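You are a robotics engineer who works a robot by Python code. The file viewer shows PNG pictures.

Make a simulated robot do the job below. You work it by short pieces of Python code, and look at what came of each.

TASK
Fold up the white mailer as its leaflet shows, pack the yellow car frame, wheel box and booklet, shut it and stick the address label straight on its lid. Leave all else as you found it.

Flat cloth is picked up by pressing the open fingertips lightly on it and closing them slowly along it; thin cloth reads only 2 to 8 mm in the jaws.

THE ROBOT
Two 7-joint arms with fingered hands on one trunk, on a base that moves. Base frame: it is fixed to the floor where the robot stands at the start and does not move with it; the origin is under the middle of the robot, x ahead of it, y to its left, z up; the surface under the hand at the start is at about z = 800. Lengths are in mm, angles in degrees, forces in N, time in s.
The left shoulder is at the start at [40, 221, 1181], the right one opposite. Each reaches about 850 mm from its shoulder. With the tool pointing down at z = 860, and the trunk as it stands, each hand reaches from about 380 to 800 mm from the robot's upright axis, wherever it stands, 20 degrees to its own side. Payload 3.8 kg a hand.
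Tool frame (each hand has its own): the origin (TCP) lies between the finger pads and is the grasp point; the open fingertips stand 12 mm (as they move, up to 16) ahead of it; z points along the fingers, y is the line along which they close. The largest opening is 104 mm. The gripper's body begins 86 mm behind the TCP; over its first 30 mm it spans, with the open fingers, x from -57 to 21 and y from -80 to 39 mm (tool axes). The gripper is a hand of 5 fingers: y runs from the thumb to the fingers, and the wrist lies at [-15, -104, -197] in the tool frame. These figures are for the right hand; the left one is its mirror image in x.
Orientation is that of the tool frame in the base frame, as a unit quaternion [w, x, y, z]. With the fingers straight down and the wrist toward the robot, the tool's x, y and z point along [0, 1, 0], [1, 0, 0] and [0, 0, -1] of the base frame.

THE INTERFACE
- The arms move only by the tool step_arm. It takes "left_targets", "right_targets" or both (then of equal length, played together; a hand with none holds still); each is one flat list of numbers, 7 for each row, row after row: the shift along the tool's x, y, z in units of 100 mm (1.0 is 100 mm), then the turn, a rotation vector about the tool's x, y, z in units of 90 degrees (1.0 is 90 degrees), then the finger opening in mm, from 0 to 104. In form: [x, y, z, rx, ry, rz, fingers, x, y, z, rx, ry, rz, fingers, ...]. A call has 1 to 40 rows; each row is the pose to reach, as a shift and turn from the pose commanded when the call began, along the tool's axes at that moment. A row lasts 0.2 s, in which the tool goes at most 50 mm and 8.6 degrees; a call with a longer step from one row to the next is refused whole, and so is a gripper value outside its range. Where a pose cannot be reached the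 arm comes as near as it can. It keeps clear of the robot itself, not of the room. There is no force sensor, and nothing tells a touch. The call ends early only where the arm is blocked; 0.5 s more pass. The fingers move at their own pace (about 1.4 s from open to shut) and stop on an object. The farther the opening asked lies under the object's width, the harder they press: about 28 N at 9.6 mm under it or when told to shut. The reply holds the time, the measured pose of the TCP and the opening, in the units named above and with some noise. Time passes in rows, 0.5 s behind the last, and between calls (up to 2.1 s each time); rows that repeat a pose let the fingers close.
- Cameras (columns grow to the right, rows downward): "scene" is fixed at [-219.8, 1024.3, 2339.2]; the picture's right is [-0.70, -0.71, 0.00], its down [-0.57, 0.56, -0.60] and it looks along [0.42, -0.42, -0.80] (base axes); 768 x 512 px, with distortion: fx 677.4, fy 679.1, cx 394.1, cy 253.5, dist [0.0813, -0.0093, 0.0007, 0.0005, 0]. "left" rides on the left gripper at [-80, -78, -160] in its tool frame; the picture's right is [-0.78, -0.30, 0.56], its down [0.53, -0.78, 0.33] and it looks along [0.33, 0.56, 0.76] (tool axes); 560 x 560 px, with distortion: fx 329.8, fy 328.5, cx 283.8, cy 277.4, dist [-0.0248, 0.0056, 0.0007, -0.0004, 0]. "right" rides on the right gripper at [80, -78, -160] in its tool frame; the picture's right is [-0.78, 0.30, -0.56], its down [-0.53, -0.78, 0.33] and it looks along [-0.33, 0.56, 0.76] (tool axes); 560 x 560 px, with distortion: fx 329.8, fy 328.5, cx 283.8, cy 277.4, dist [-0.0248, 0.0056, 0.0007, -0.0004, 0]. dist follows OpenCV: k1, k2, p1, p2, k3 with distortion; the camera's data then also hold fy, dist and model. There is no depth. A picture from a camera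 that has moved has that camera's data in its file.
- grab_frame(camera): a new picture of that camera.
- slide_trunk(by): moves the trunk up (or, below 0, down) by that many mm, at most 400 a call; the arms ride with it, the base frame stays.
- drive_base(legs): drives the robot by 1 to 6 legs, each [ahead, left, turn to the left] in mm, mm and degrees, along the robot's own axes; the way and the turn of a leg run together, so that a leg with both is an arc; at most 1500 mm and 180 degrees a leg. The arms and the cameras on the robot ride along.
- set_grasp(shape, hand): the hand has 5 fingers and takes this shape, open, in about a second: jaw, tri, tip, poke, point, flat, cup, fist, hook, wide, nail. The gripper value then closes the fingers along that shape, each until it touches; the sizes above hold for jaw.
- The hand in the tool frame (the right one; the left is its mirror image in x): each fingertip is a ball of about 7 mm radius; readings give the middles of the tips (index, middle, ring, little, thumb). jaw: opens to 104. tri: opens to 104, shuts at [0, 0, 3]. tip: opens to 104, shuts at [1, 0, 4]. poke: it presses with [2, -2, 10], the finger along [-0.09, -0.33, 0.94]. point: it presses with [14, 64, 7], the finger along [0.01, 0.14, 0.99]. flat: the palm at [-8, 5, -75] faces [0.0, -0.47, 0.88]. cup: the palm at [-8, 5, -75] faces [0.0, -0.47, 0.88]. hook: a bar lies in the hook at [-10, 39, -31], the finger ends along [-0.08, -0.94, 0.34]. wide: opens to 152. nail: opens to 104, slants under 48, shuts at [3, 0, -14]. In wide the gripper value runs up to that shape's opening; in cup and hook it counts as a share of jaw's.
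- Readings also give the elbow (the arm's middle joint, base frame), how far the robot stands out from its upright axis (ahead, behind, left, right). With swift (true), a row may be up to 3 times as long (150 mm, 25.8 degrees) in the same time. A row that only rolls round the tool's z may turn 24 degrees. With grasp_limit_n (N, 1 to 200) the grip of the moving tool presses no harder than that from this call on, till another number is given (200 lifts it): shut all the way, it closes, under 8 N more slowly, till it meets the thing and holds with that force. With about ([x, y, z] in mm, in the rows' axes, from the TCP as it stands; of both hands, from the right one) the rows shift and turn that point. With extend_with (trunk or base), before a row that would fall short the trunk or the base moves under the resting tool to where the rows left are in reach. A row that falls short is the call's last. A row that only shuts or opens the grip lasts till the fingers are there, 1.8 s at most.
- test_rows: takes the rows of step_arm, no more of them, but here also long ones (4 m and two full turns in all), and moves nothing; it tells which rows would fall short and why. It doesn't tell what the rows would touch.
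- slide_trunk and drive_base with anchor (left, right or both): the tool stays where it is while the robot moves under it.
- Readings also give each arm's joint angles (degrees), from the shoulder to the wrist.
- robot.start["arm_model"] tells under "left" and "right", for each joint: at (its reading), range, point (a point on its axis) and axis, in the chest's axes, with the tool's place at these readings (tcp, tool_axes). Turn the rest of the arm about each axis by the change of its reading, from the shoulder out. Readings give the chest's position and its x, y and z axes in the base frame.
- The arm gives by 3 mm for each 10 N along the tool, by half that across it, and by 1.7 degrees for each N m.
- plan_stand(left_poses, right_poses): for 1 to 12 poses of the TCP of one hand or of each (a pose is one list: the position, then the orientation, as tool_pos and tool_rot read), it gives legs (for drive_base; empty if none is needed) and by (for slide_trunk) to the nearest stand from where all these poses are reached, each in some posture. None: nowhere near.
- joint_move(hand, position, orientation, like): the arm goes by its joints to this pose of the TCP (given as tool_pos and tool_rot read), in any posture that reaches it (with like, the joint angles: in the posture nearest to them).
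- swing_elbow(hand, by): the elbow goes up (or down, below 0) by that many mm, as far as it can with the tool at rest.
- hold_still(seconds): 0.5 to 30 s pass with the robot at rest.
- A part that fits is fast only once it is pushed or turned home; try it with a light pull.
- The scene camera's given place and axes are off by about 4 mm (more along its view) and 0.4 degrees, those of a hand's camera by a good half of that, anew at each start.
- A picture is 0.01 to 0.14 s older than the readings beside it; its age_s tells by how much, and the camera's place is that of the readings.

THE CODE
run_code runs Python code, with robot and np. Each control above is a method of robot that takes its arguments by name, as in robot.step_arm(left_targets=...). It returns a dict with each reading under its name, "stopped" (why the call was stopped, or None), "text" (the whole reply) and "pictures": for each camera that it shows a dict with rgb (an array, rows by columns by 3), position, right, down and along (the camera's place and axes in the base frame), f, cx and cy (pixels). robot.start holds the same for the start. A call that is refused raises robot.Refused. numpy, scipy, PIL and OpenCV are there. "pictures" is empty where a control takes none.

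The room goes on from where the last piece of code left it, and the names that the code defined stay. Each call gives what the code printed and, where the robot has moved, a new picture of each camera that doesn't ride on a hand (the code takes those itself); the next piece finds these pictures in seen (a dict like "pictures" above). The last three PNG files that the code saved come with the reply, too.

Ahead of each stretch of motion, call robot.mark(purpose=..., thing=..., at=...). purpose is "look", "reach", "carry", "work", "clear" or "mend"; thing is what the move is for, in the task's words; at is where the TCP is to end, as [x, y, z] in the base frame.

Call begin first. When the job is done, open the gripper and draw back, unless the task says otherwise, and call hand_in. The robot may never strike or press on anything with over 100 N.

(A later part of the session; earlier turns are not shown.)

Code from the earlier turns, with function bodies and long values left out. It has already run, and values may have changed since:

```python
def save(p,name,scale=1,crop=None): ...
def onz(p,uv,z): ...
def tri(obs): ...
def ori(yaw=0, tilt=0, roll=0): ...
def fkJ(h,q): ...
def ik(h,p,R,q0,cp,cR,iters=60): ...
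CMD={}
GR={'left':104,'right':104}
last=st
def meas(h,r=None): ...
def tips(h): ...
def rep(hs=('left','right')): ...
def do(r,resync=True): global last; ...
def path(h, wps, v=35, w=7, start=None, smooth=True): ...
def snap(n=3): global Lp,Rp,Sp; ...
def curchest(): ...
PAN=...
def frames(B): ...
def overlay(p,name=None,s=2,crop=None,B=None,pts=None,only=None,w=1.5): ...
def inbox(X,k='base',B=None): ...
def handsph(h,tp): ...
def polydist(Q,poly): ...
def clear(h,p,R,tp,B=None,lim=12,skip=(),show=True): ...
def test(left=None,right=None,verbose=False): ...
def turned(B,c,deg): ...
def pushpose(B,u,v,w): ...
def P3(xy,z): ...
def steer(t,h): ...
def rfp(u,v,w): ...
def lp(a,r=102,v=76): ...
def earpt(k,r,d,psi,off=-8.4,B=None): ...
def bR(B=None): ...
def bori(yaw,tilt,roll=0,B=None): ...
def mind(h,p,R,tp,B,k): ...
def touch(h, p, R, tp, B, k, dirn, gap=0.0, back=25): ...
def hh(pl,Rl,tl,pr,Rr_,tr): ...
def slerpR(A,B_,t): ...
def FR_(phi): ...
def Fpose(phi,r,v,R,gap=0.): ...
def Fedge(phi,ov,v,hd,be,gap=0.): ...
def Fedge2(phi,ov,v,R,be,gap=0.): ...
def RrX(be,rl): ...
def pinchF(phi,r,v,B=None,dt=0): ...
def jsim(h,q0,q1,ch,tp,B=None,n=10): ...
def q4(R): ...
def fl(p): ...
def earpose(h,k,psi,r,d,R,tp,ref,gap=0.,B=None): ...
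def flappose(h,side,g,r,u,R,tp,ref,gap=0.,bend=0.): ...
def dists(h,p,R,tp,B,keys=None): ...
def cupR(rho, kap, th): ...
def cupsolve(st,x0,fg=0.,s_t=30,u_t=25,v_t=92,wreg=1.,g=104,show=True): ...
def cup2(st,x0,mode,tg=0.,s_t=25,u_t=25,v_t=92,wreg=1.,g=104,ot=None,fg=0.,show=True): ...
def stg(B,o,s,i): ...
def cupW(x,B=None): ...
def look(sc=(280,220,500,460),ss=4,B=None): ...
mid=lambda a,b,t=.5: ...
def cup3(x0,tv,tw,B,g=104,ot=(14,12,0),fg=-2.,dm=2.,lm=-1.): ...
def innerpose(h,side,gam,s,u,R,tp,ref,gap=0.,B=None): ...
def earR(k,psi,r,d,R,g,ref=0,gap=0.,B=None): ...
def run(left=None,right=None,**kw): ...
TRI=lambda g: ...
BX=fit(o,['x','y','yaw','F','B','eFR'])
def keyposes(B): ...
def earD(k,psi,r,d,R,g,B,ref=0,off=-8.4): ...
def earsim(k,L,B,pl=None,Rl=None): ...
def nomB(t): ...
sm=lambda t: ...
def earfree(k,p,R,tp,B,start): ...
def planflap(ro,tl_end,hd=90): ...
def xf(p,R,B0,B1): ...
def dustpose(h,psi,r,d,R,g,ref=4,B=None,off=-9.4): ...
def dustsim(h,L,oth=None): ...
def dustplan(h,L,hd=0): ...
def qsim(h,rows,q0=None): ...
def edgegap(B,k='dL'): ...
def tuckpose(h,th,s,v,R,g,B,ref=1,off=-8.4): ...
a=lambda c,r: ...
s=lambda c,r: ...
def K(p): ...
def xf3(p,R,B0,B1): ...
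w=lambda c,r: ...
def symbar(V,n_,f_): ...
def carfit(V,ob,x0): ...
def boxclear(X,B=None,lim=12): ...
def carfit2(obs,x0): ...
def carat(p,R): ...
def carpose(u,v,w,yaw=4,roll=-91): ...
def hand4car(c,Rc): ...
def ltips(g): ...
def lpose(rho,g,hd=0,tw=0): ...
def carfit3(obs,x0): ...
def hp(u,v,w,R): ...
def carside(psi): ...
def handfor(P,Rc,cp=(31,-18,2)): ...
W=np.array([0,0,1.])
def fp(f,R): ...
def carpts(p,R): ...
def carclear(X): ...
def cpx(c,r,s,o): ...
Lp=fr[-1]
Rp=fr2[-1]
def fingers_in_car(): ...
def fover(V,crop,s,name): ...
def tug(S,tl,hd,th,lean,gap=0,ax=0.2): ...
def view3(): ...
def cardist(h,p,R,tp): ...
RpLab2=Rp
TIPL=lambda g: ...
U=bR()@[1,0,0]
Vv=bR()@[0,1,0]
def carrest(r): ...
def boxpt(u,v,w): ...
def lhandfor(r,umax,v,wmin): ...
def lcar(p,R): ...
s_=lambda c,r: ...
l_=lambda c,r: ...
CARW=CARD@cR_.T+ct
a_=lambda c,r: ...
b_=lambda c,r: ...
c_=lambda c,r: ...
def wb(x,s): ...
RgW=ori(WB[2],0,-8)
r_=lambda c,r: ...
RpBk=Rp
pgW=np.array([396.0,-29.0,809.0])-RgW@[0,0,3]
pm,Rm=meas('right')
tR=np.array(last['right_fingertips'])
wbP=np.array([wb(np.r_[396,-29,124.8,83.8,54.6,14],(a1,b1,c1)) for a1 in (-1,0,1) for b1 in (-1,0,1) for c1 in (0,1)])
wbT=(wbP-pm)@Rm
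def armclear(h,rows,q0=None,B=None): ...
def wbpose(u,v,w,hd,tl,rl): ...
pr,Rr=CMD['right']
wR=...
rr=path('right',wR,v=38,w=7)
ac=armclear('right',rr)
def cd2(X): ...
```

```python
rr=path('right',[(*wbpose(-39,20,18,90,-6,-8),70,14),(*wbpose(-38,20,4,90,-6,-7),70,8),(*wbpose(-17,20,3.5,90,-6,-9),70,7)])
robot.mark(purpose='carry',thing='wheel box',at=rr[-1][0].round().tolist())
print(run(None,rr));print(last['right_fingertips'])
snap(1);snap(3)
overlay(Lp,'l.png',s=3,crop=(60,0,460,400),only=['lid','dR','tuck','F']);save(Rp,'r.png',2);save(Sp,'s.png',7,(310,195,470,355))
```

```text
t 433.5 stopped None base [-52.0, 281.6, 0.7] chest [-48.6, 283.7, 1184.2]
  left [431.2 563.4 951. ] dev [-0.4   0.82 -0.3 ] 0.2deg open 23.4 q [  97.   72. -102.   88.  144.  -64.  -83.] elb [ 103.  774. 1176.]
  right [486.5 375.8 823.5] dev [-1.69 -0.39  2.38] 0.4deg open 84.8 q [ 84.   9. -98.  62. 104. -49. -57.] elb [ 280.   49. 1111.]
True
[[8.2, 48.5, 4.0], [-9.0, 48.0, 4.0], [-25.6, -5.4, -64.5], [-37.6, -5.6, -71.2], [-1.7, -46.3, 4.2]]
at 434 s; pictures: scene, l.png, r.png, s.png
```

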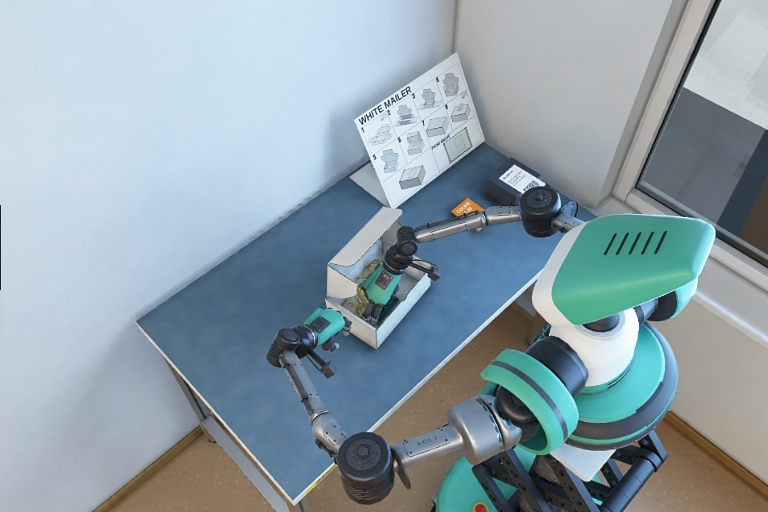

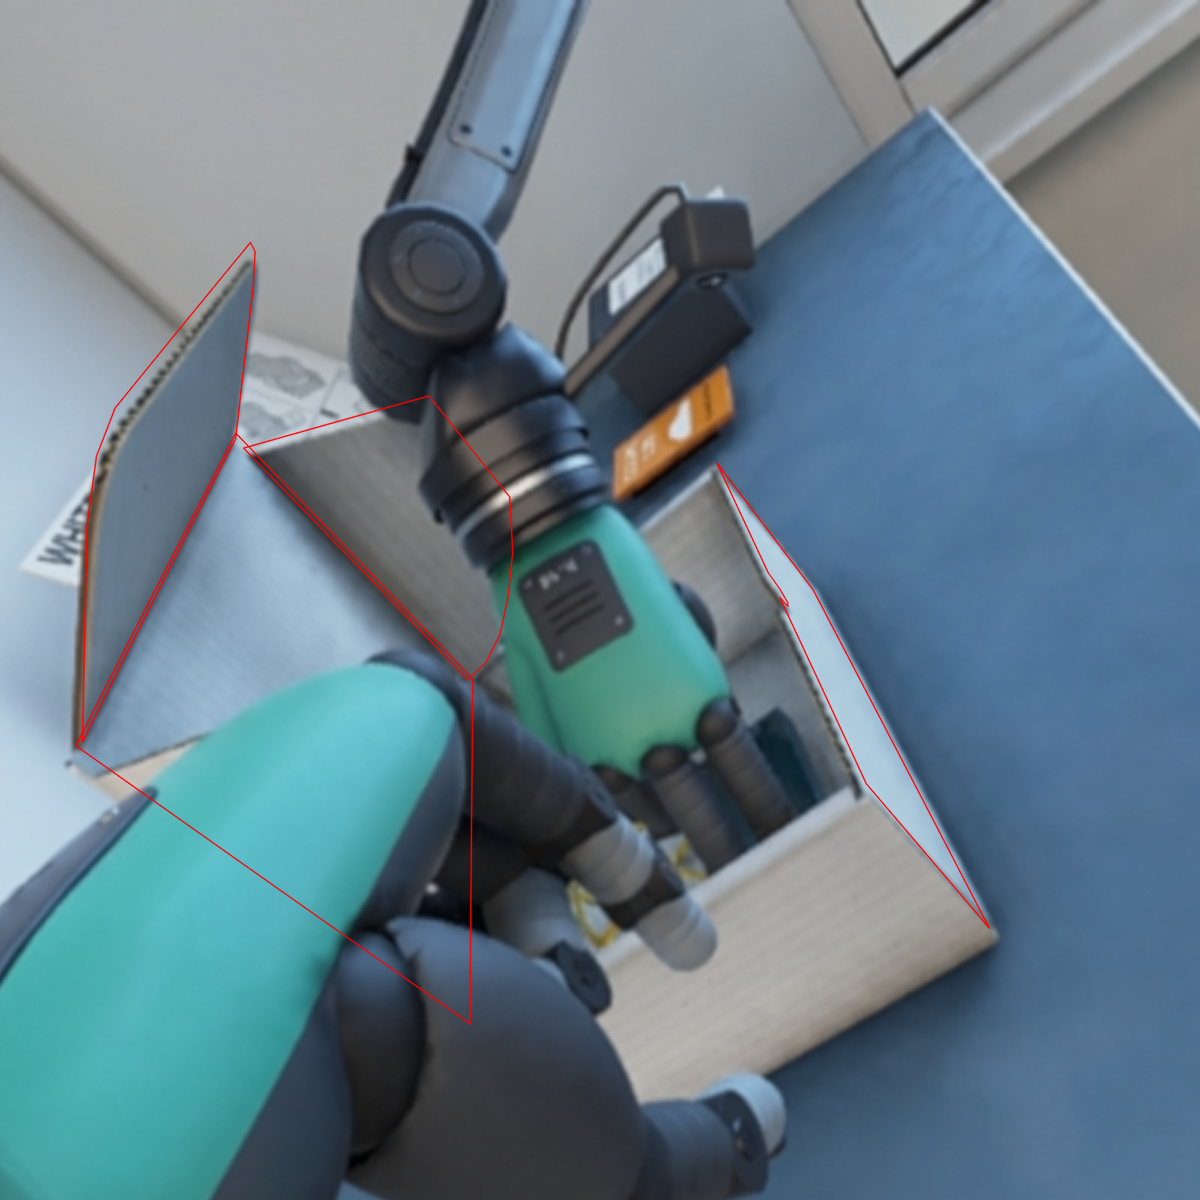

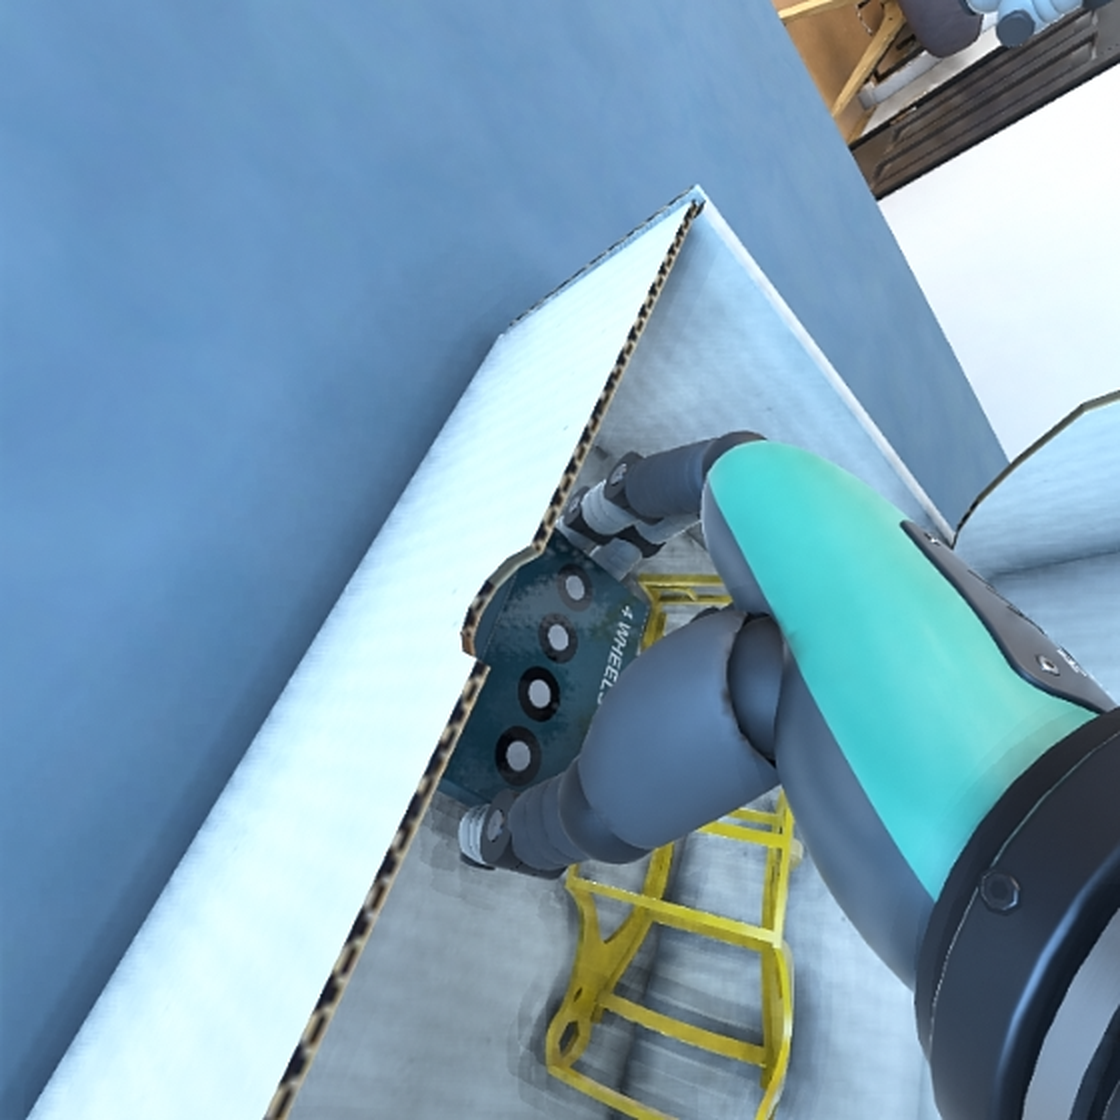

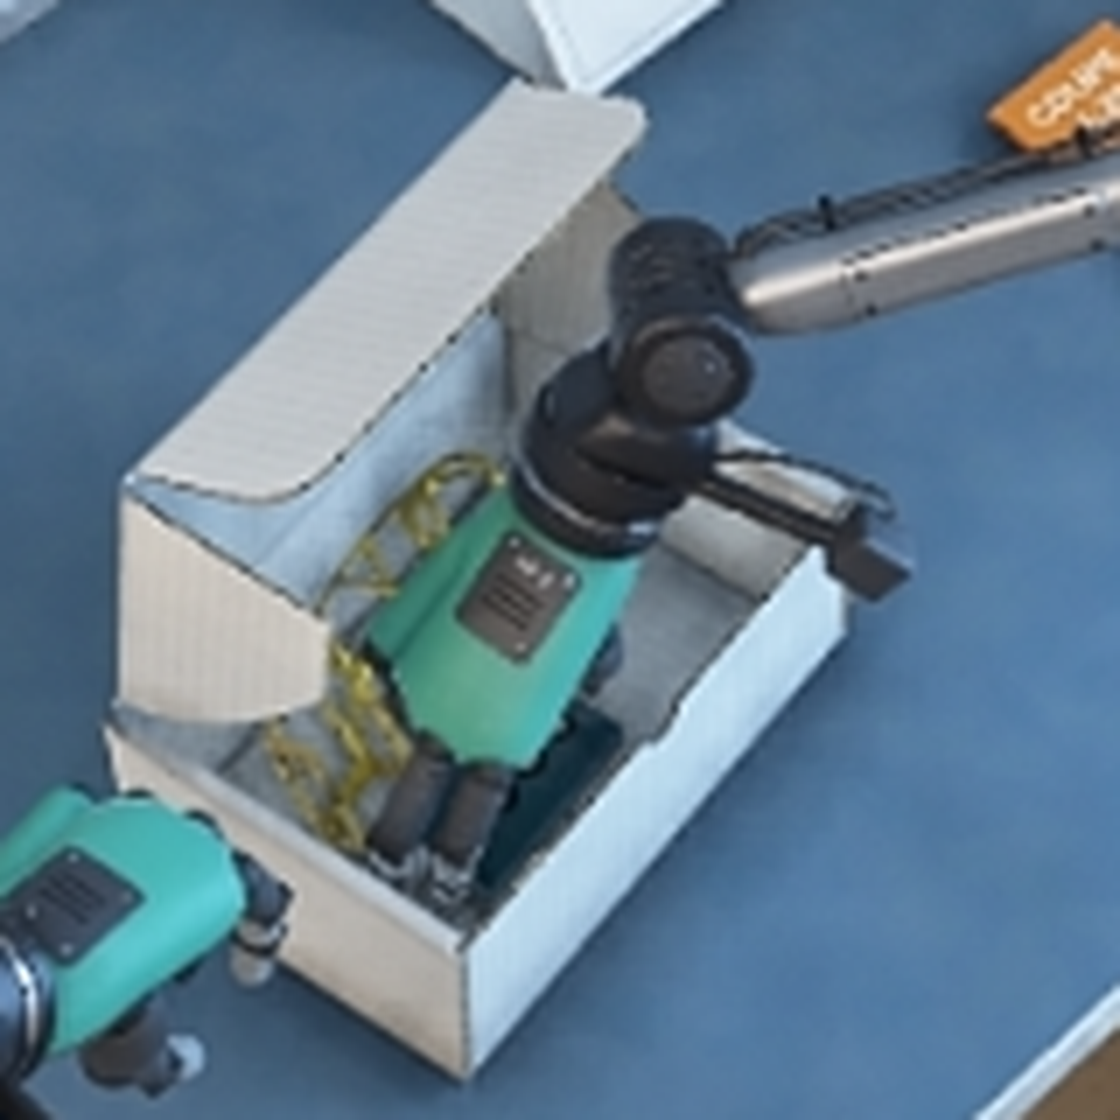

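```python
r_=lambda c,r:cpx(c,r,3,(100,150))
Xb,e=tri([(RpLab2,b_(522,92)),(RpBk,r_(712,857))]);print(Xb,e)
pr,Rr=CMD['right']
RgB=ori(0.6,0,-3);hovB=np.array([533,-35,875.])
wR=[(pr+14*W-3*U,Rr,99,8),(boxpt(-38,22,65),bori(90,-6,-12),99,24),(boxpt(-55,15,122),bori(88,-3,-15),99,28),(boxpt(-115,-70,130),bori(65,0,-14)),(np.array([450,110,925.]),ori(30,0,-7)),(hovB,RgB)]
rr=[(pr,Rr,92),(pr,Rr,99),(pr,Rr,99)]+path('right',wR,v=40,w=8)
ac=armclear('right',rr)
for x,a1 in zip(rr,ac): print(inbox(x[0]).round(),clear('right',x[0],x[1],np.array(TRI(99)),lim=20,skip=('table',),show=False),a1)
print(qsim('right',rr));test(None,rr)
```

```text
[484.4    2.35 813.63] [0.9, 0.9]
[-19.  22.  20.] {'base': ('index3', 1), 'dR': ('wrist', 16)} {'tuck': 24, 'dR': -3}
[-19.  22.  20.] {'base': ('index3', 1), 'dR': ('wrist', 16)} {'tuck': 24, 'dR': -3}
[-19.  22.  20.] {'base': ('index3', 1), 'dR': ('wrist', 16)} {'tuck': 24, 'dR': -3}
[-20.  22.  27.] {'base': ('index3', 9), 'tuck': ('wrist', 15), 'dR': ('wrist', 20)} {'tuck': 18, 'dR': 2}
[-23.  22.  36.] {'base': ('index3', 18), 'tuck': ('wrist', 10)} {'tuck': 12, 'dR': 10}
[-34.  22.  57.] {'tuck': ('wrist', 14)} {'tuck': 5}
[-42.  20.  80.] {'F': ('index2', 18)} {'tuck': 11}
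[-50.  17. 105.] {'F': ('index3', 19)} {}
[-62.   5. 123.] {} {}
[-83. -24. 126.] {} {}
[-103.  -53.  128.] {} {}
[-114.  -82.  130.] {} {}
[-111. -110.  128.] {} {}
[-108. -138.  127.] {} {}
[-105. -166.  126.] {} {}
[-103. -194.  125.] {} {}
[-100. -223.  124.] {} {}
[ -91. -254.  118.] {} {}
[ -78. -288.  107.] {} {}
[ -66. -323.   96.] {} {}
[ -53. -357.   85.] {} {}
[ -40. -391.   74.] {} {}
('emax 0 mmin 24 dq 12', array([ 64.,  63., -67.,  96.,  51., -56.,  38.]))
right 22 rows: every row is in reach
at 434 s; pictures: scene
```

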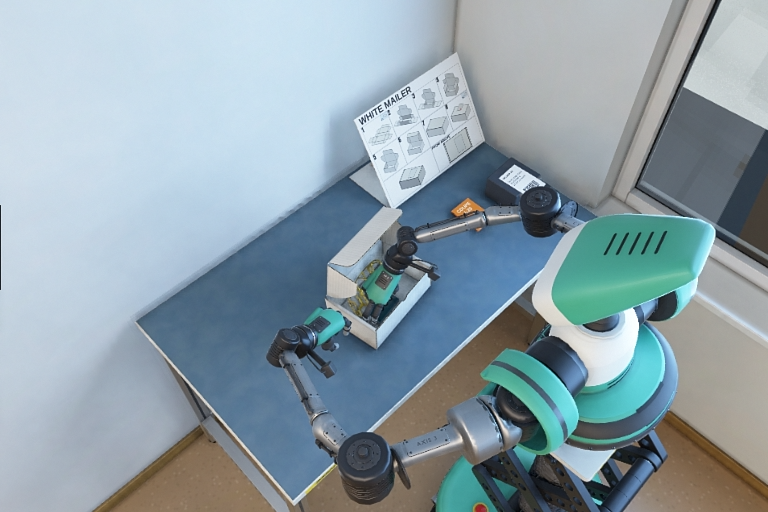

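```python
wR[0]=(pr+14*W-4*U,bori(90,-6,-11),99,8);wR[1]=(boxpt(-37,22,60),bori(90,-6,-14),99,22)
rr=[(pr,Rr,92),(pr,Rr,99),(pr,Rr,99)]+path('right',wR,v=40,w=8)
ac=armclear('right',rr[:9])
for x,a1 in zip(rr,ac): print(inbox(x[0]).round(),clear('right',x[0],x[1],np.array(TRI(99)),lim=15,skip=('table',),show=False),a1)
robot.mark(purpose='clear',thing='wheel box',at=rr[8][0].round().tolist())
ok=run(None,rr[:9])
robot.mark(purpose='reach',thing='booklet',at=[536,-36,815])
if ok: print(run(None,rr[9:]))
snap(1);snap(3)
overlay(Lp,'l.png',s=3,crop=(60,0,460,400),only=['lid','dR','tuck','F']);save(Rp,'r.png',2);save(Sp,'s.png',7,(310,195,470,355))
```

```text
[-19.  22.  20.] {'base': ('index3', 1)} {'tuck': 24, 'dR': -3}
[-19.  22.  20.] {'base': ('index3', 1)} {'tuck': 24, 'dR': -3}
[-19.  22.  20.] {'base': ('index3', 1)} {'tuck': 24, 'dR': -3}
[-21.  22.  27.] {'base': ('index3', 8)} {'tuck': 20, 'dR': 4}
[-24.  22.  36.] {} {'tuck': 16, 'dR': 13}
[-34.  22.  54.] {} {'tuck': 13}
[-42.  20.  78.] {} {'tuck': 16}
[-50.  17. 103.] {} {}
[-61.   7. 123.] {} {}
t 436.7 stopped None base [-52.0, 281.6, 0.7] chest [-48.5, 283.8, 1186.1]
  left [431.3 563.5 950.9] dev [-0.3   0.92 -0.4 ] 0.2deg open 23.4 q [  97.   72. -102.   88.  144.  -64.  -83.] elb [ 105.  778. 1178.]
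  right [448.7 355.  924.1] dev [-0.43  0.33  0.04] 0.3deg open 97.0 q [  97.   25. -100.   92.   96.  -44.  -34.] elb [ 269.  -34. 1181.]
t 440.6 stopped None base [-52.0, 281.6, 0.7] chest [-49.9, 283.3, 1187.8]
  left [431.2 563.3 951. ] dev [-0.4   0.72 -0.3 ] 0.2deg open 23.4 q [  97.   72. -102.   88.  144.  -64.  -84.] elb [ 105.  774. 1177.]
  right [529.6 -32.9 874.5] dev [-3.4  2.1 -0.5] 0.2deg open 97.0 q [  94.   64. -106.   96.   58.  -46.   48.] elb [ 148. -188. 1171.]
True
at 441 s; pictures: scene, l.png, r.png, s.png
```

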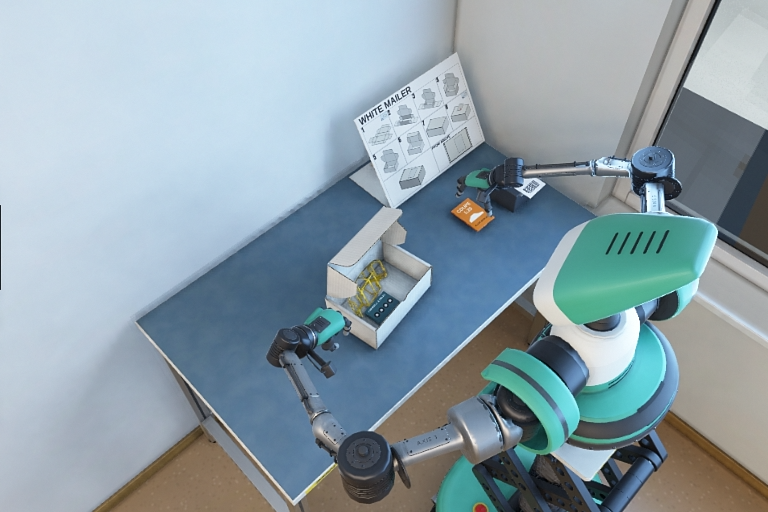

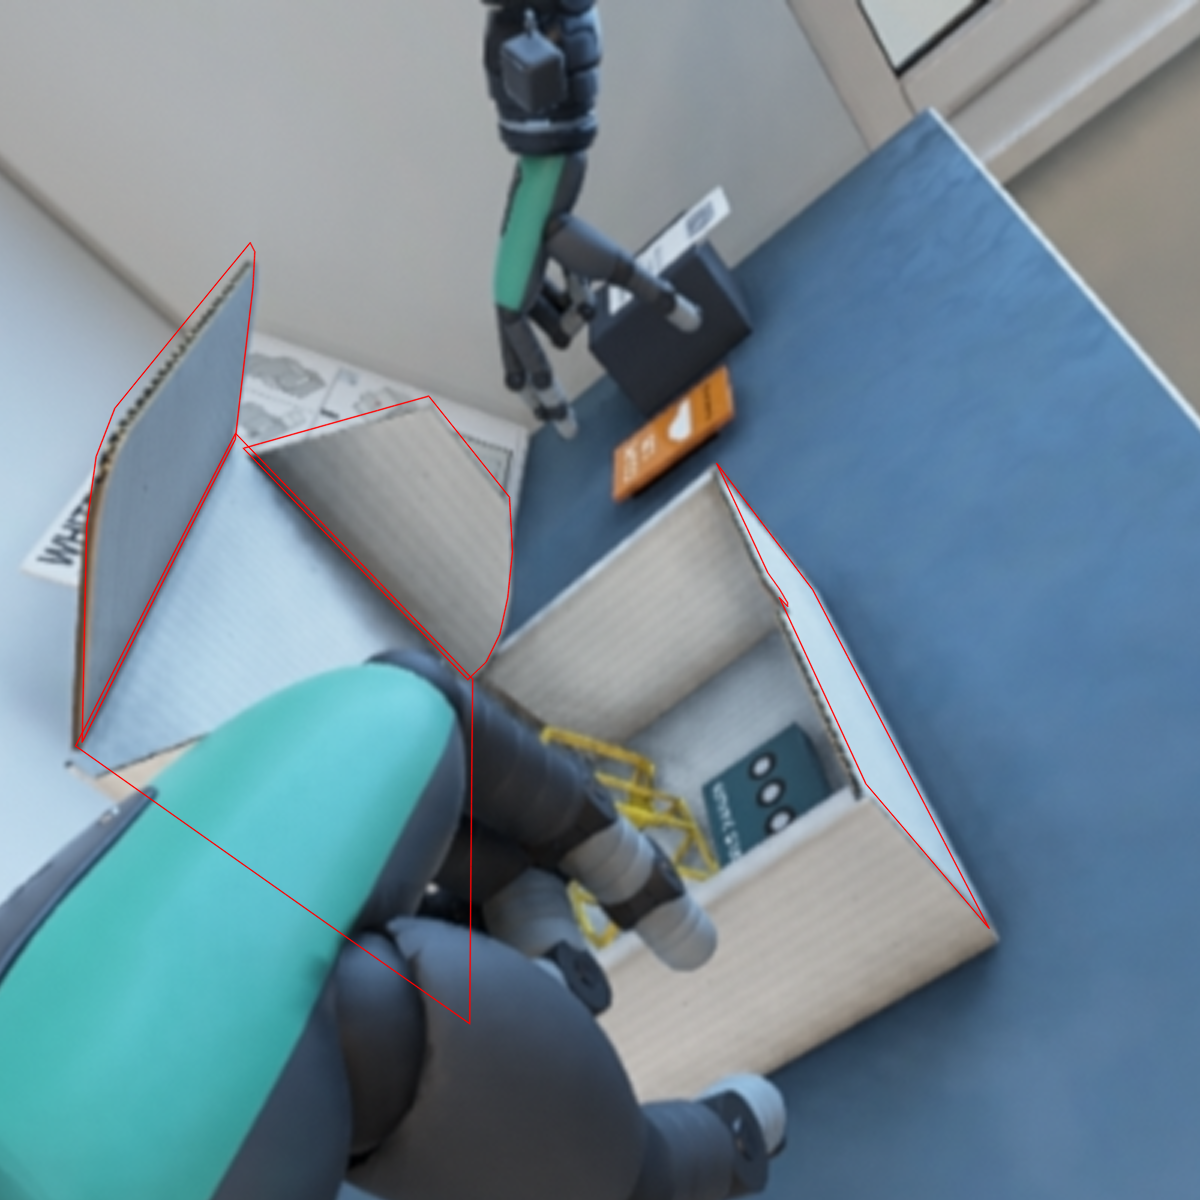

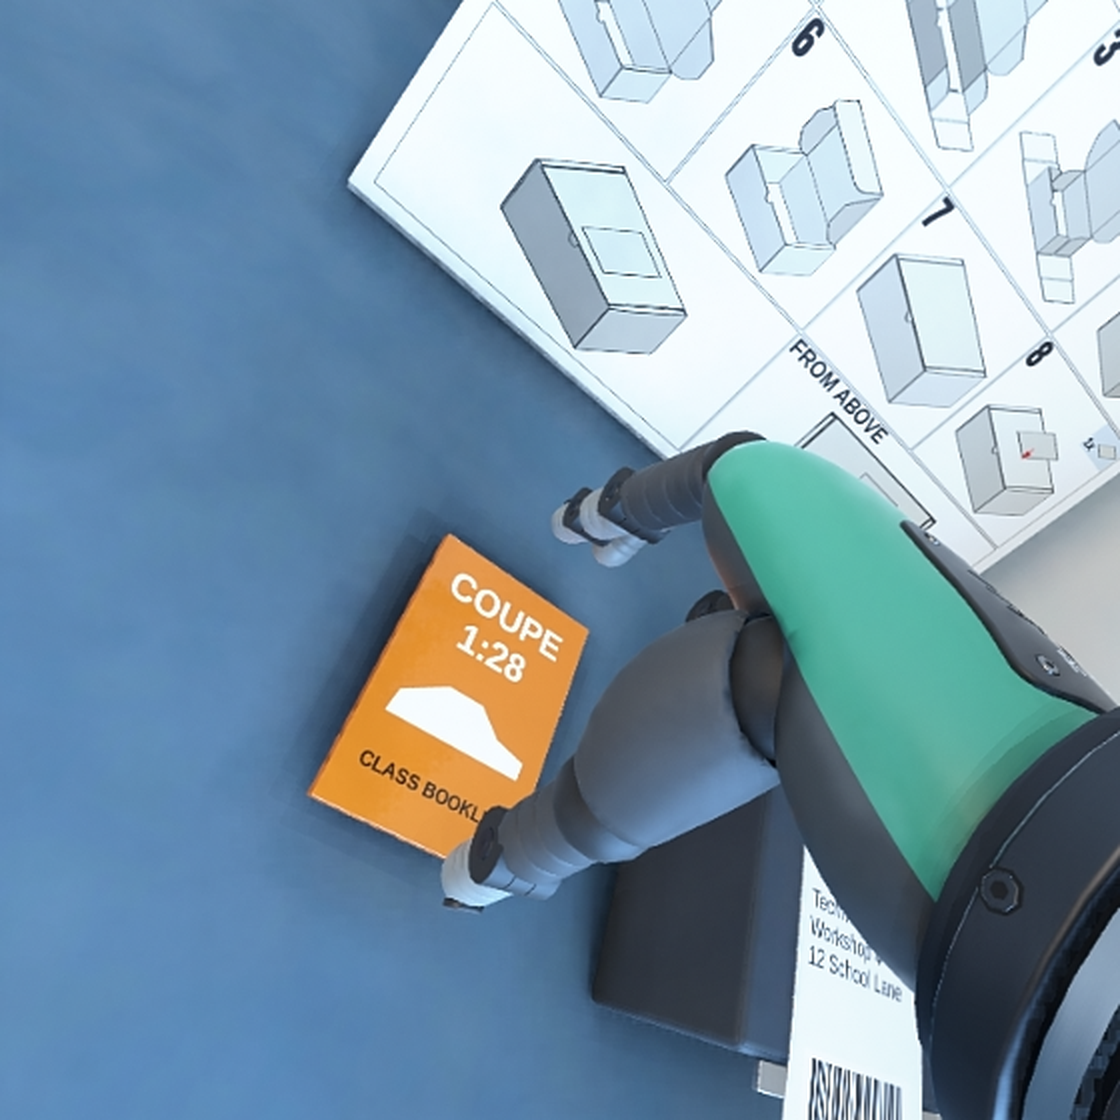

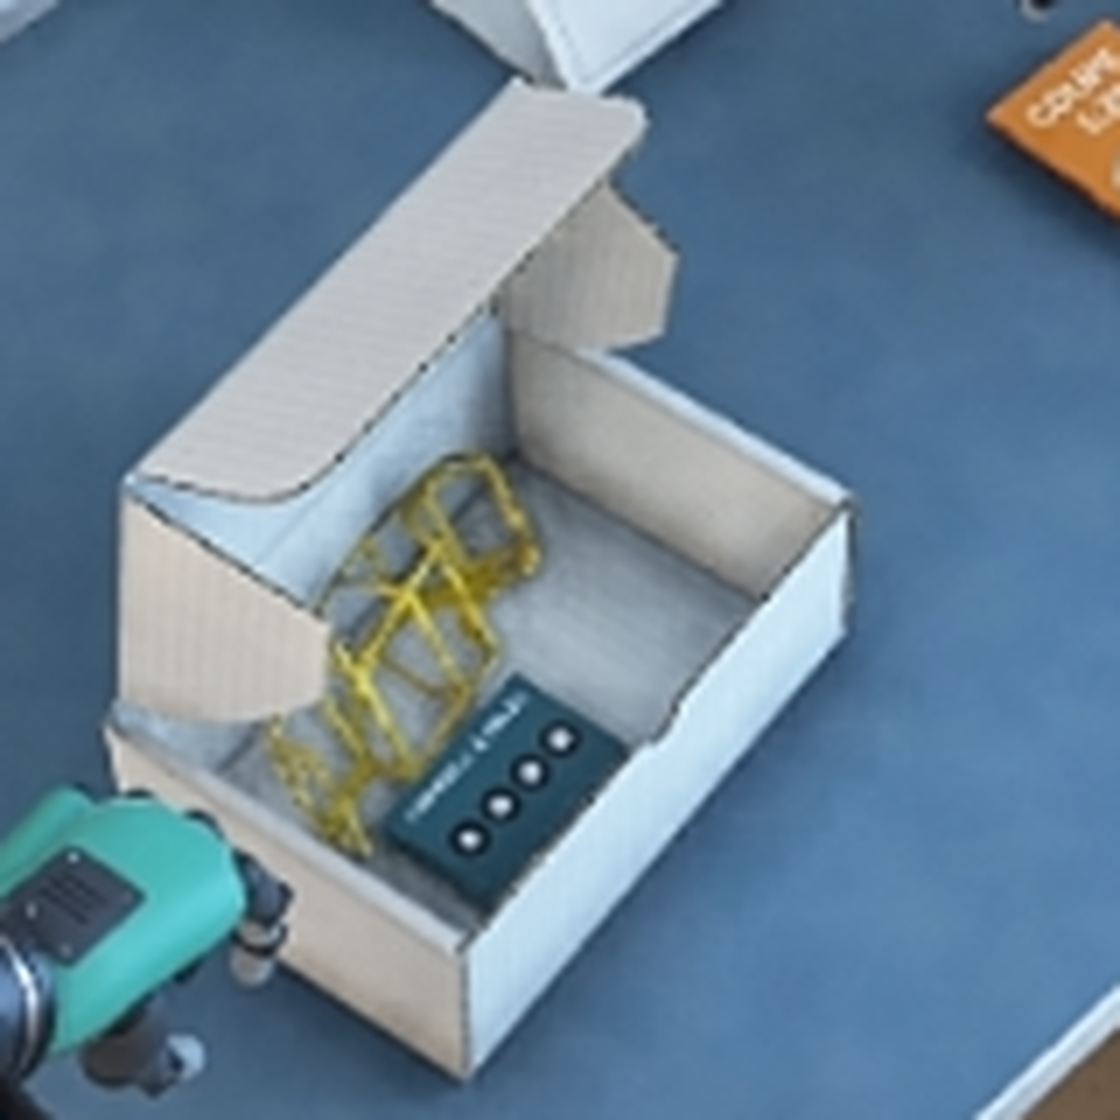

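```python
import inspect
snap(3)
save(Rp,'r.png',2); save(Lp,'l.png',2); save(Sp,'s.png',2)
print(Rp['position'])
```

```text
[ 450.74   55.7  1033.17]
at 441 s; pictures: r.png, l.png, s.png
```

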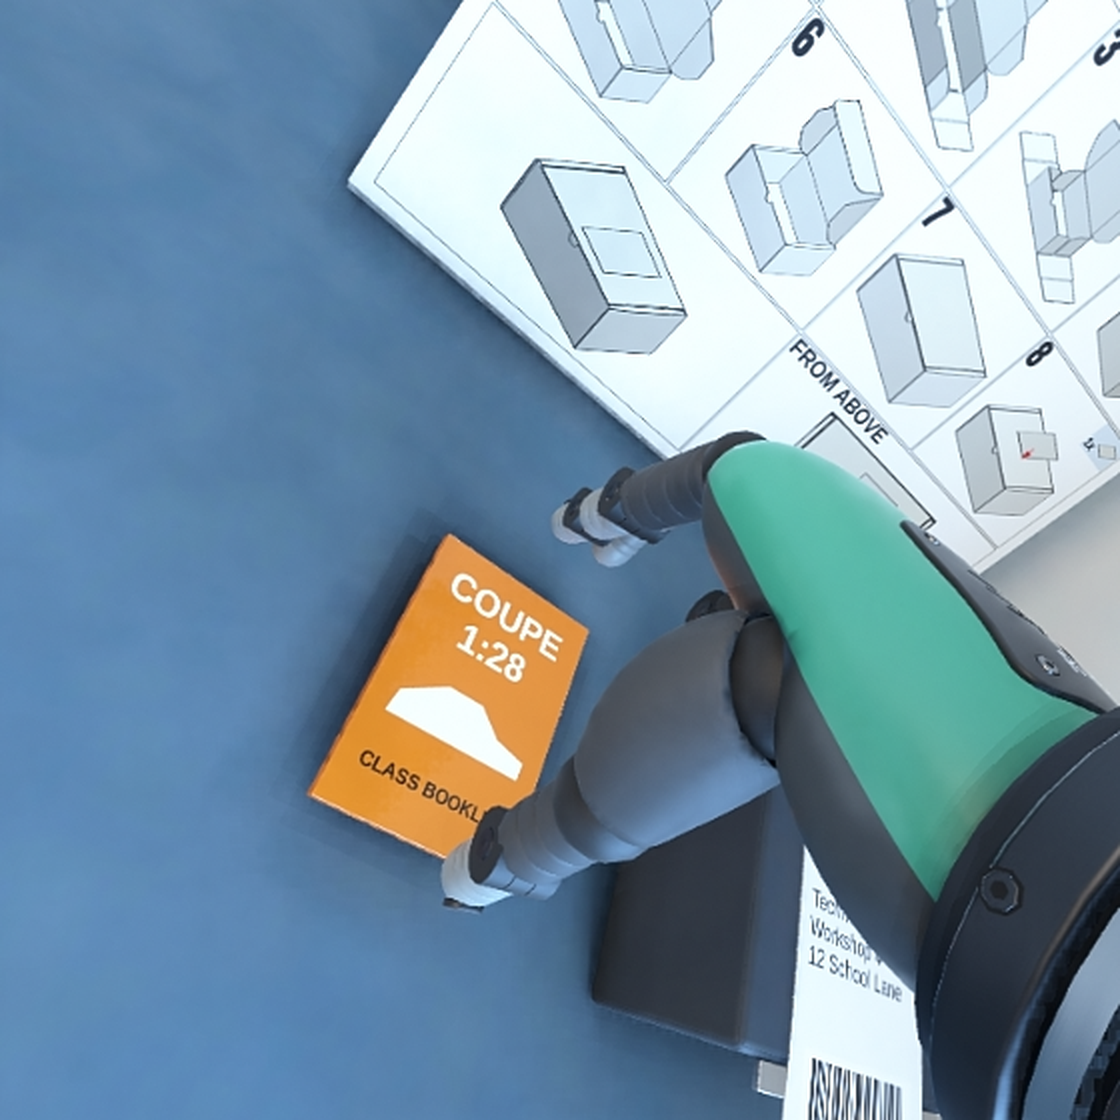

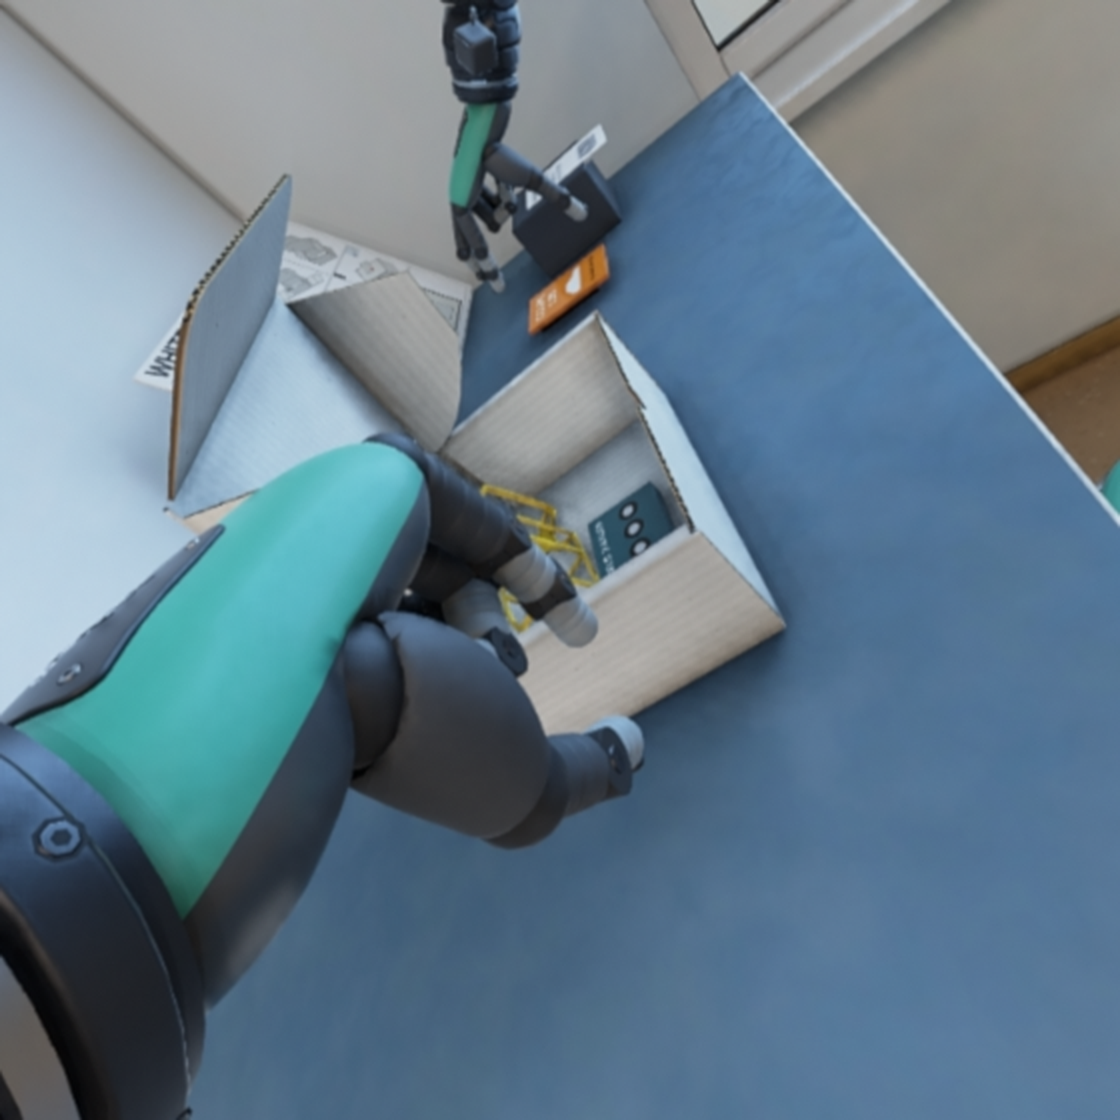

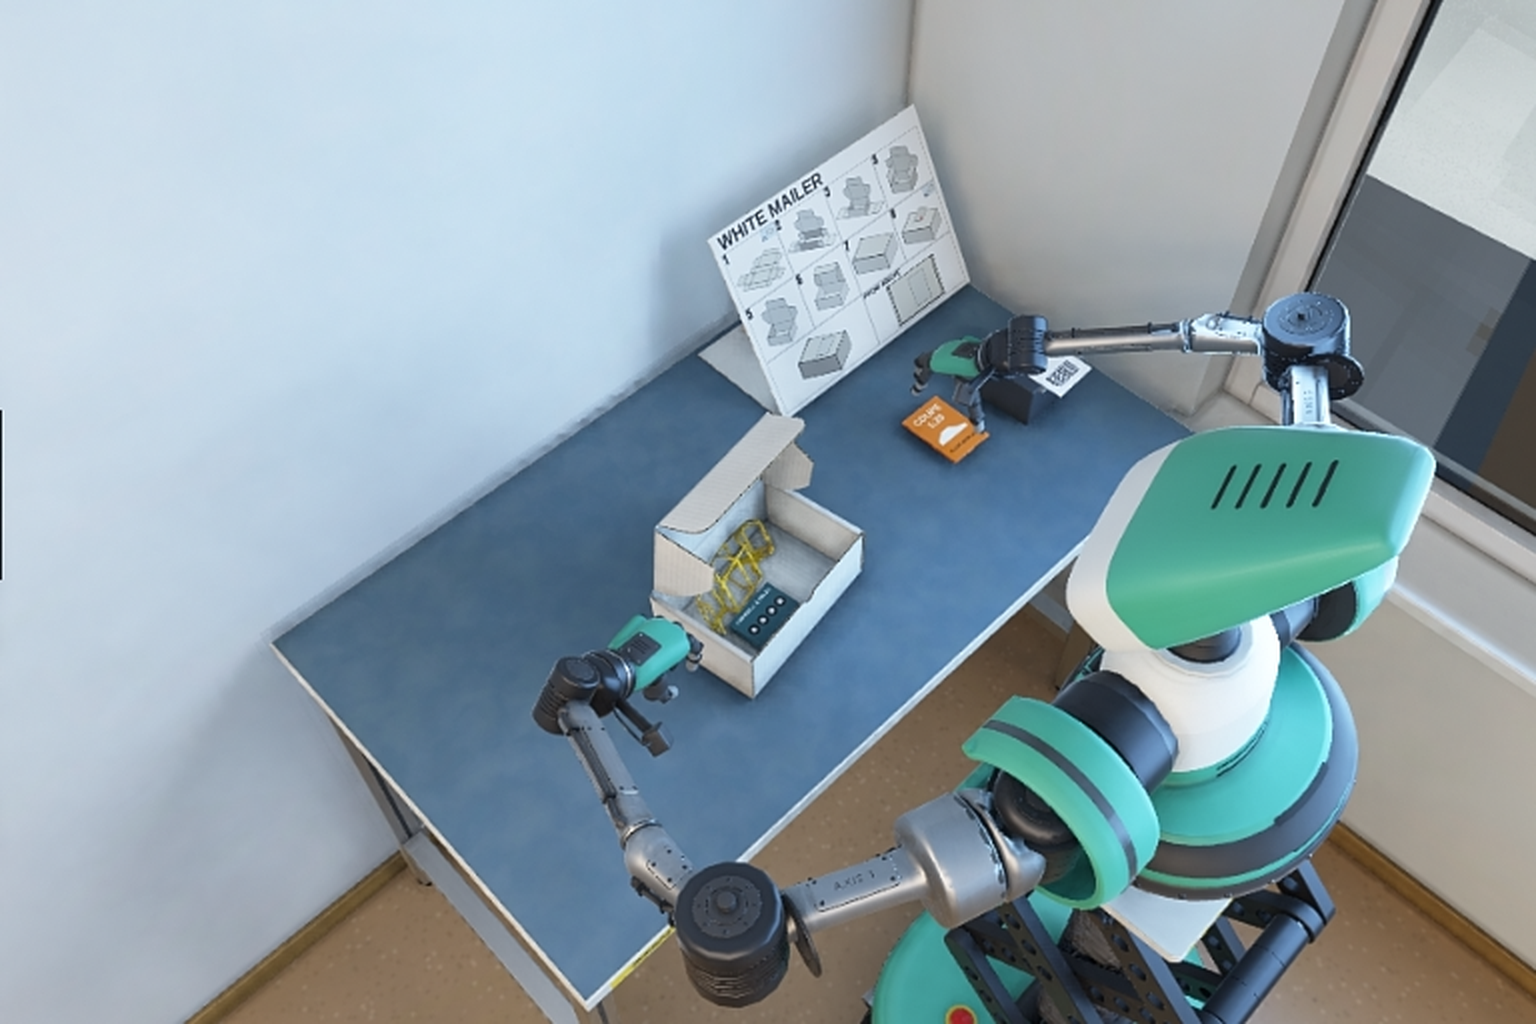

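```python
RpBk2=Rp; LpBk2=Lp
save(Rp,'r.png',6,(140,250,310,440)); save(Lp,'l.png',14,(250,110,320,180)); save(RpLab2,'r2.png',7,(190,380,330,510))
```

```text
at 441 s; pictures: r.png, l.png, r2.png
```

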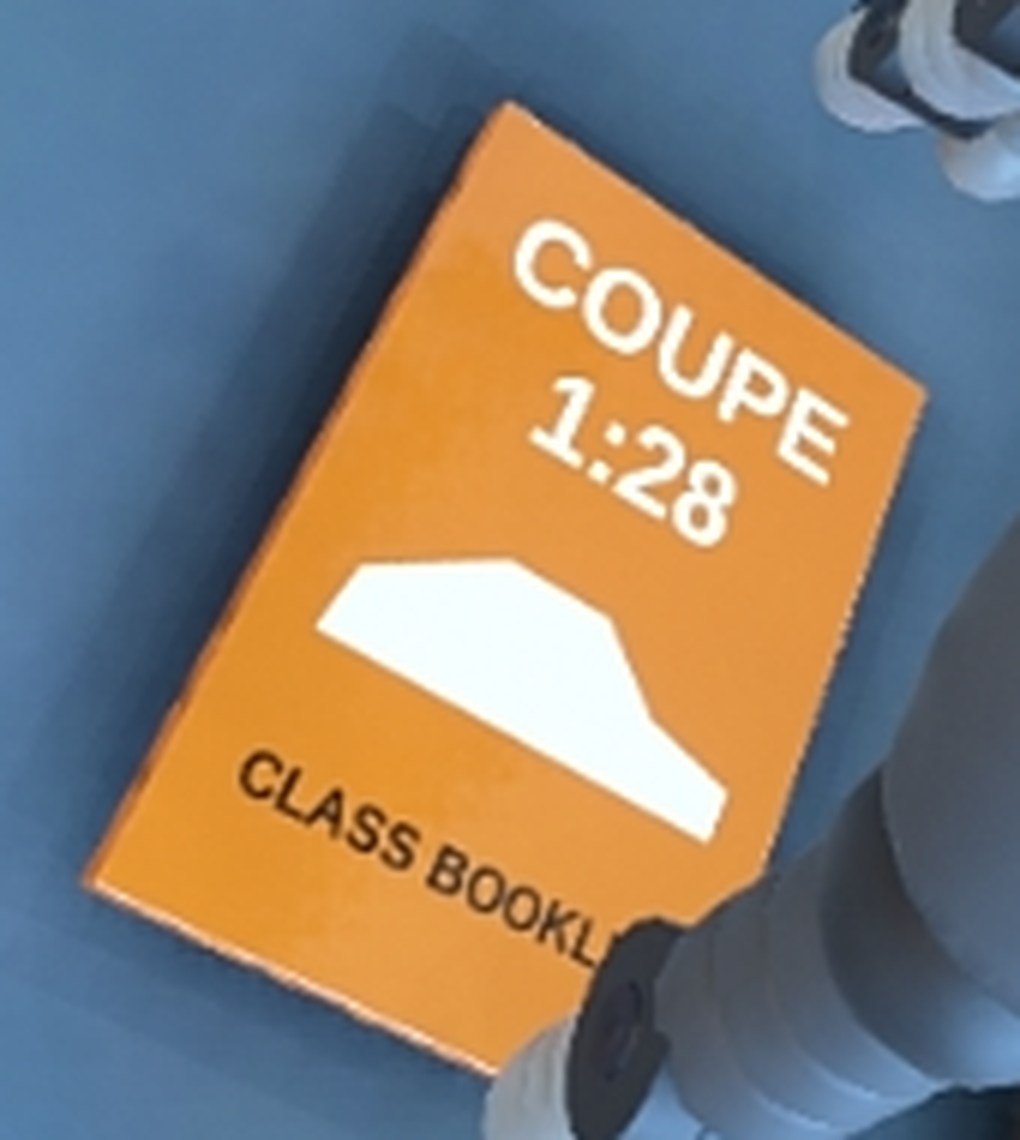

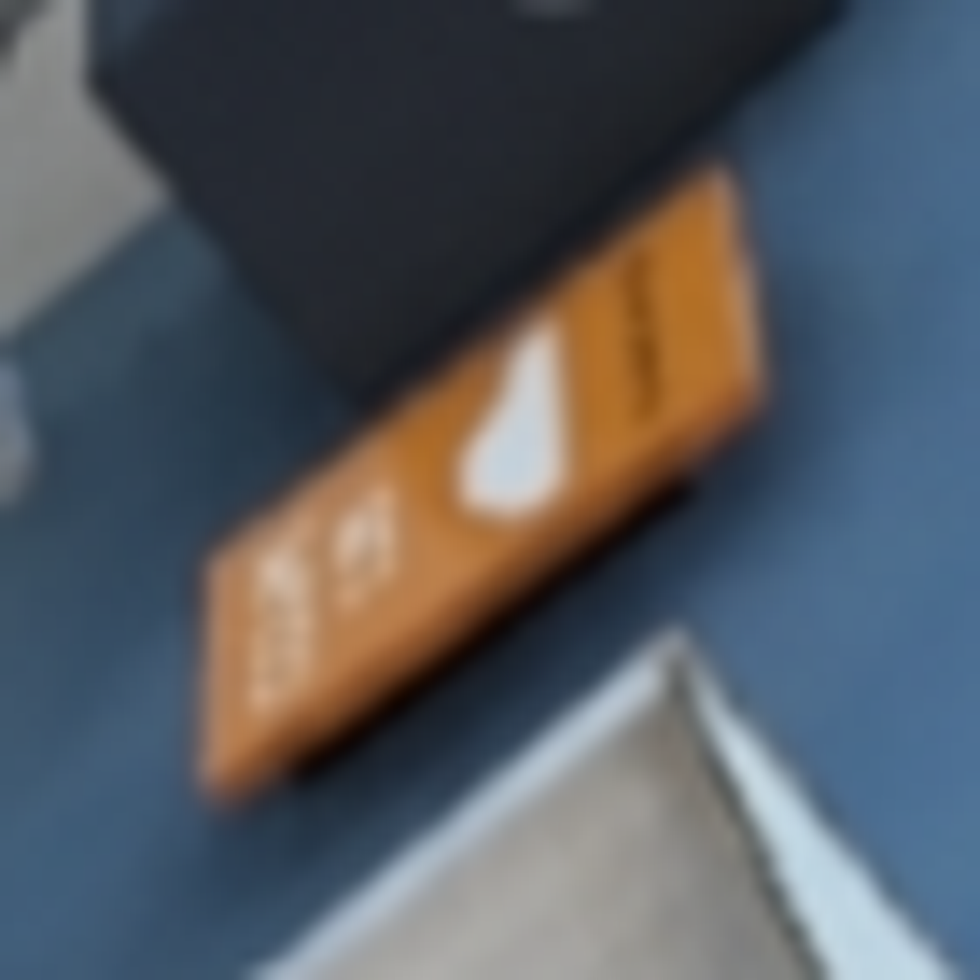

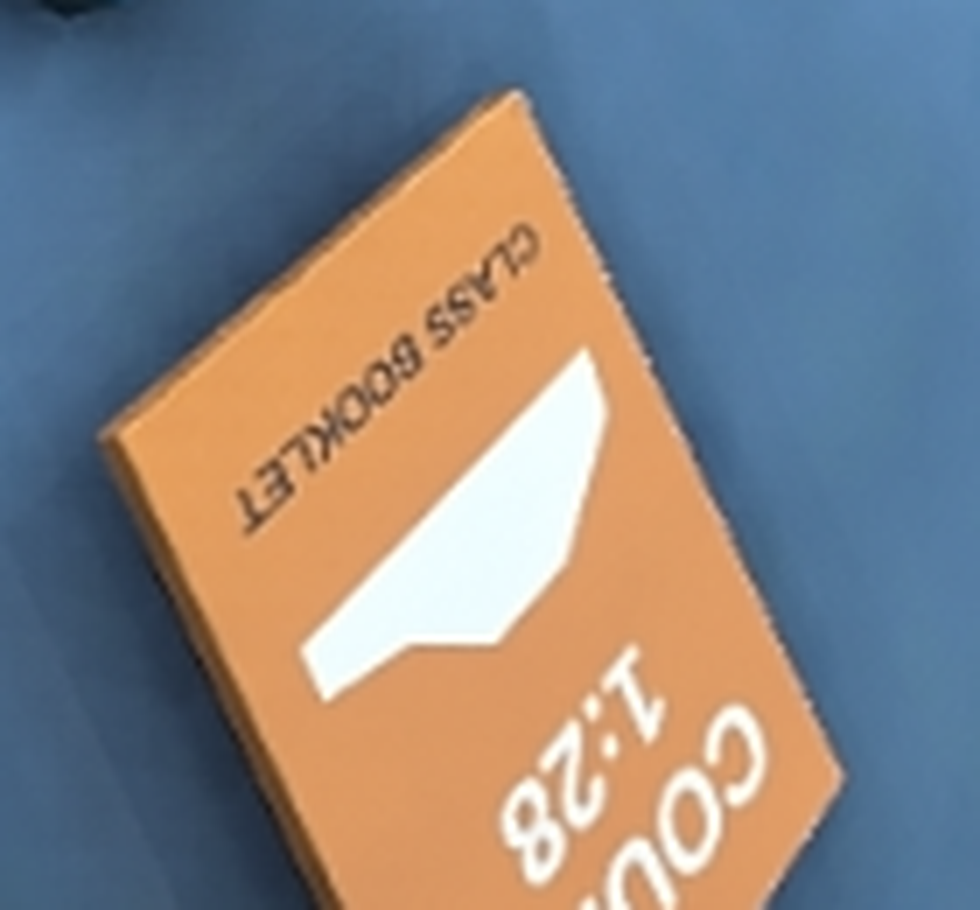

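```python
A_=lambda c,r: cpx(c,r,6,(140,250)); B_=lambda c,r: cpx(c,r,7,(190,380))
prs={'carBL':((314,627),(588,345)),'carBR':((712,846),(298,651)),'carFR':((728,792),(324,705)),'roof':((514,558),(569,568)),'nl':((97,878),(522,92)),'fl':((511,99),(848,775))}
for k,(p1,p2) in prs.items(): print(k,tri([(RpBk2,A_(*p1)),(RpLab2,B_(*p2))]))
for z in (812,814,816):
    X=onz(RpBk2,[A_(97,878),A_(511,99),A_(928,392),A_(490,1070)],z);print(z,X.round(1).tolist(),np.linalg.norm(X[0]-X[1]),np.linalg.norm(X[1]-X[2]))
print(RpLab2['position'],RpBk2['position'])
```

```text
carBL (array([514.25,  -8.95, 818.23]), [1.1, 1.1])
carBR (array([514.23, -66.21, 818.1 ]), [1.1, 1.1])
carFR (array([521.2 , -65.98, 817.76]), [1.2, 1.2])
roof (array([533.16, -27.29, 818.17]), [1.4, 1.4])
nl (array([481.7 ,  -0.51, 818.27]), [1.1, 1.1])
fl (array([585.54,  -0.48, 818.64]), [1.3, 1.3])
812 [[481.5, -1.9, 812.0], [588.2, -1.9, 812.0], [588.0, -77.5, 812.0], [480.9, -52.1, 812.0]] 106.69305736745261 75.67256197753775
814 [[481.2, -1.4, 814.0], [586.9, -1.3, 814.0], [586.7, -76.3, 814.0], [480.7, -51.1, 814.0]] 105.72826705598953 74.98827982796848
816 [[480.9, -0.8, 816.0], [585.7, -0.8, 816.0], [585.5, -75.1, 816.0], [480.4, -50.1, 816.0]] 104.7634767445265 74.30399767839926
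[ 392.59 -212.44 1058.81] [ 450.74   55.7  1033.17]
at 441 s; pictures: none, as the robot has not moved
```

```python
BK=dict(c=np.array([533.3,-37.8,814.]),yaw=0.0)
robot.mark(purpose='reach',thing='booklet',at=[533,-38,815])
do(robot.set_grasp(shape='wide',hand='right'),False); GR['right']=152
print(last['right_opening'],last['right_fingertips'])
RgB=ori(0,0,-3)
rows=path('right',[((533.3,-36,845),RgB,126)],v=15)
rows+= [rows[-1]]*1
run(right=rows); rep(['right']); print(last['right_fingertips']); print(tips('right'))
snap(2); overlay(Rp,'r.png',2,only=['none'],pts=tips('right'))
```

```text
151.1 [[6.4, 81.4, -13.8], [-11.3, 80.7, -11.6], [-29.6, 78.3, -13.6], [-47.1, 69.7, -30.2], [0.8, -83.4, -13.6]]
t 442.8 stopped None base [-52.0, 281.6, 0.7] chest [-50.0, 283.3, 1187.8]
  left [431.1 563.4 951. ] dev [-0.5   0.82 -0.3 ] 0.2deg open 23.4 q [  97.   72. -102.   88.  144.  -64.  -84.] elb [ 105.  774. 1177.]
  right [531.4 -34.1 845.5] dev [-1.9  1.9  0.5] 0.5deg open 127.1 q [  91.   62. -106.   94.   55.  -43.   50.] elb [ 152. -182. 1159.]
t 442.8 stopped None base [-52.0, 281.6, 0.7] chest [-50.0, 283.3, 1187.8]
  right [531.4 -34.1 845.5] dev [-1.9  1.9  0.5] 0.5deg open 127.1 q [  91.   62. -106.   94.   55.  -43.   50.] elb [ 152. -182. 1159.]
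[[5.4, 67.6, -2.6], [-10.7, 68.9, -3.1], [-27.1, 70.2, -6.3], [-43.2, 67.3, -26.8], [0.1, -70.7, -4.7]]
[[598.98 -28.31 847.66]
 [600.35 -44.36 848.88]
 [601.73 -60.59 852.81]
 [598.96 -75.76 874.03]
 [460.71 -34.08 850.4 ]]
at 443 s; pictures: scene, r.png
```

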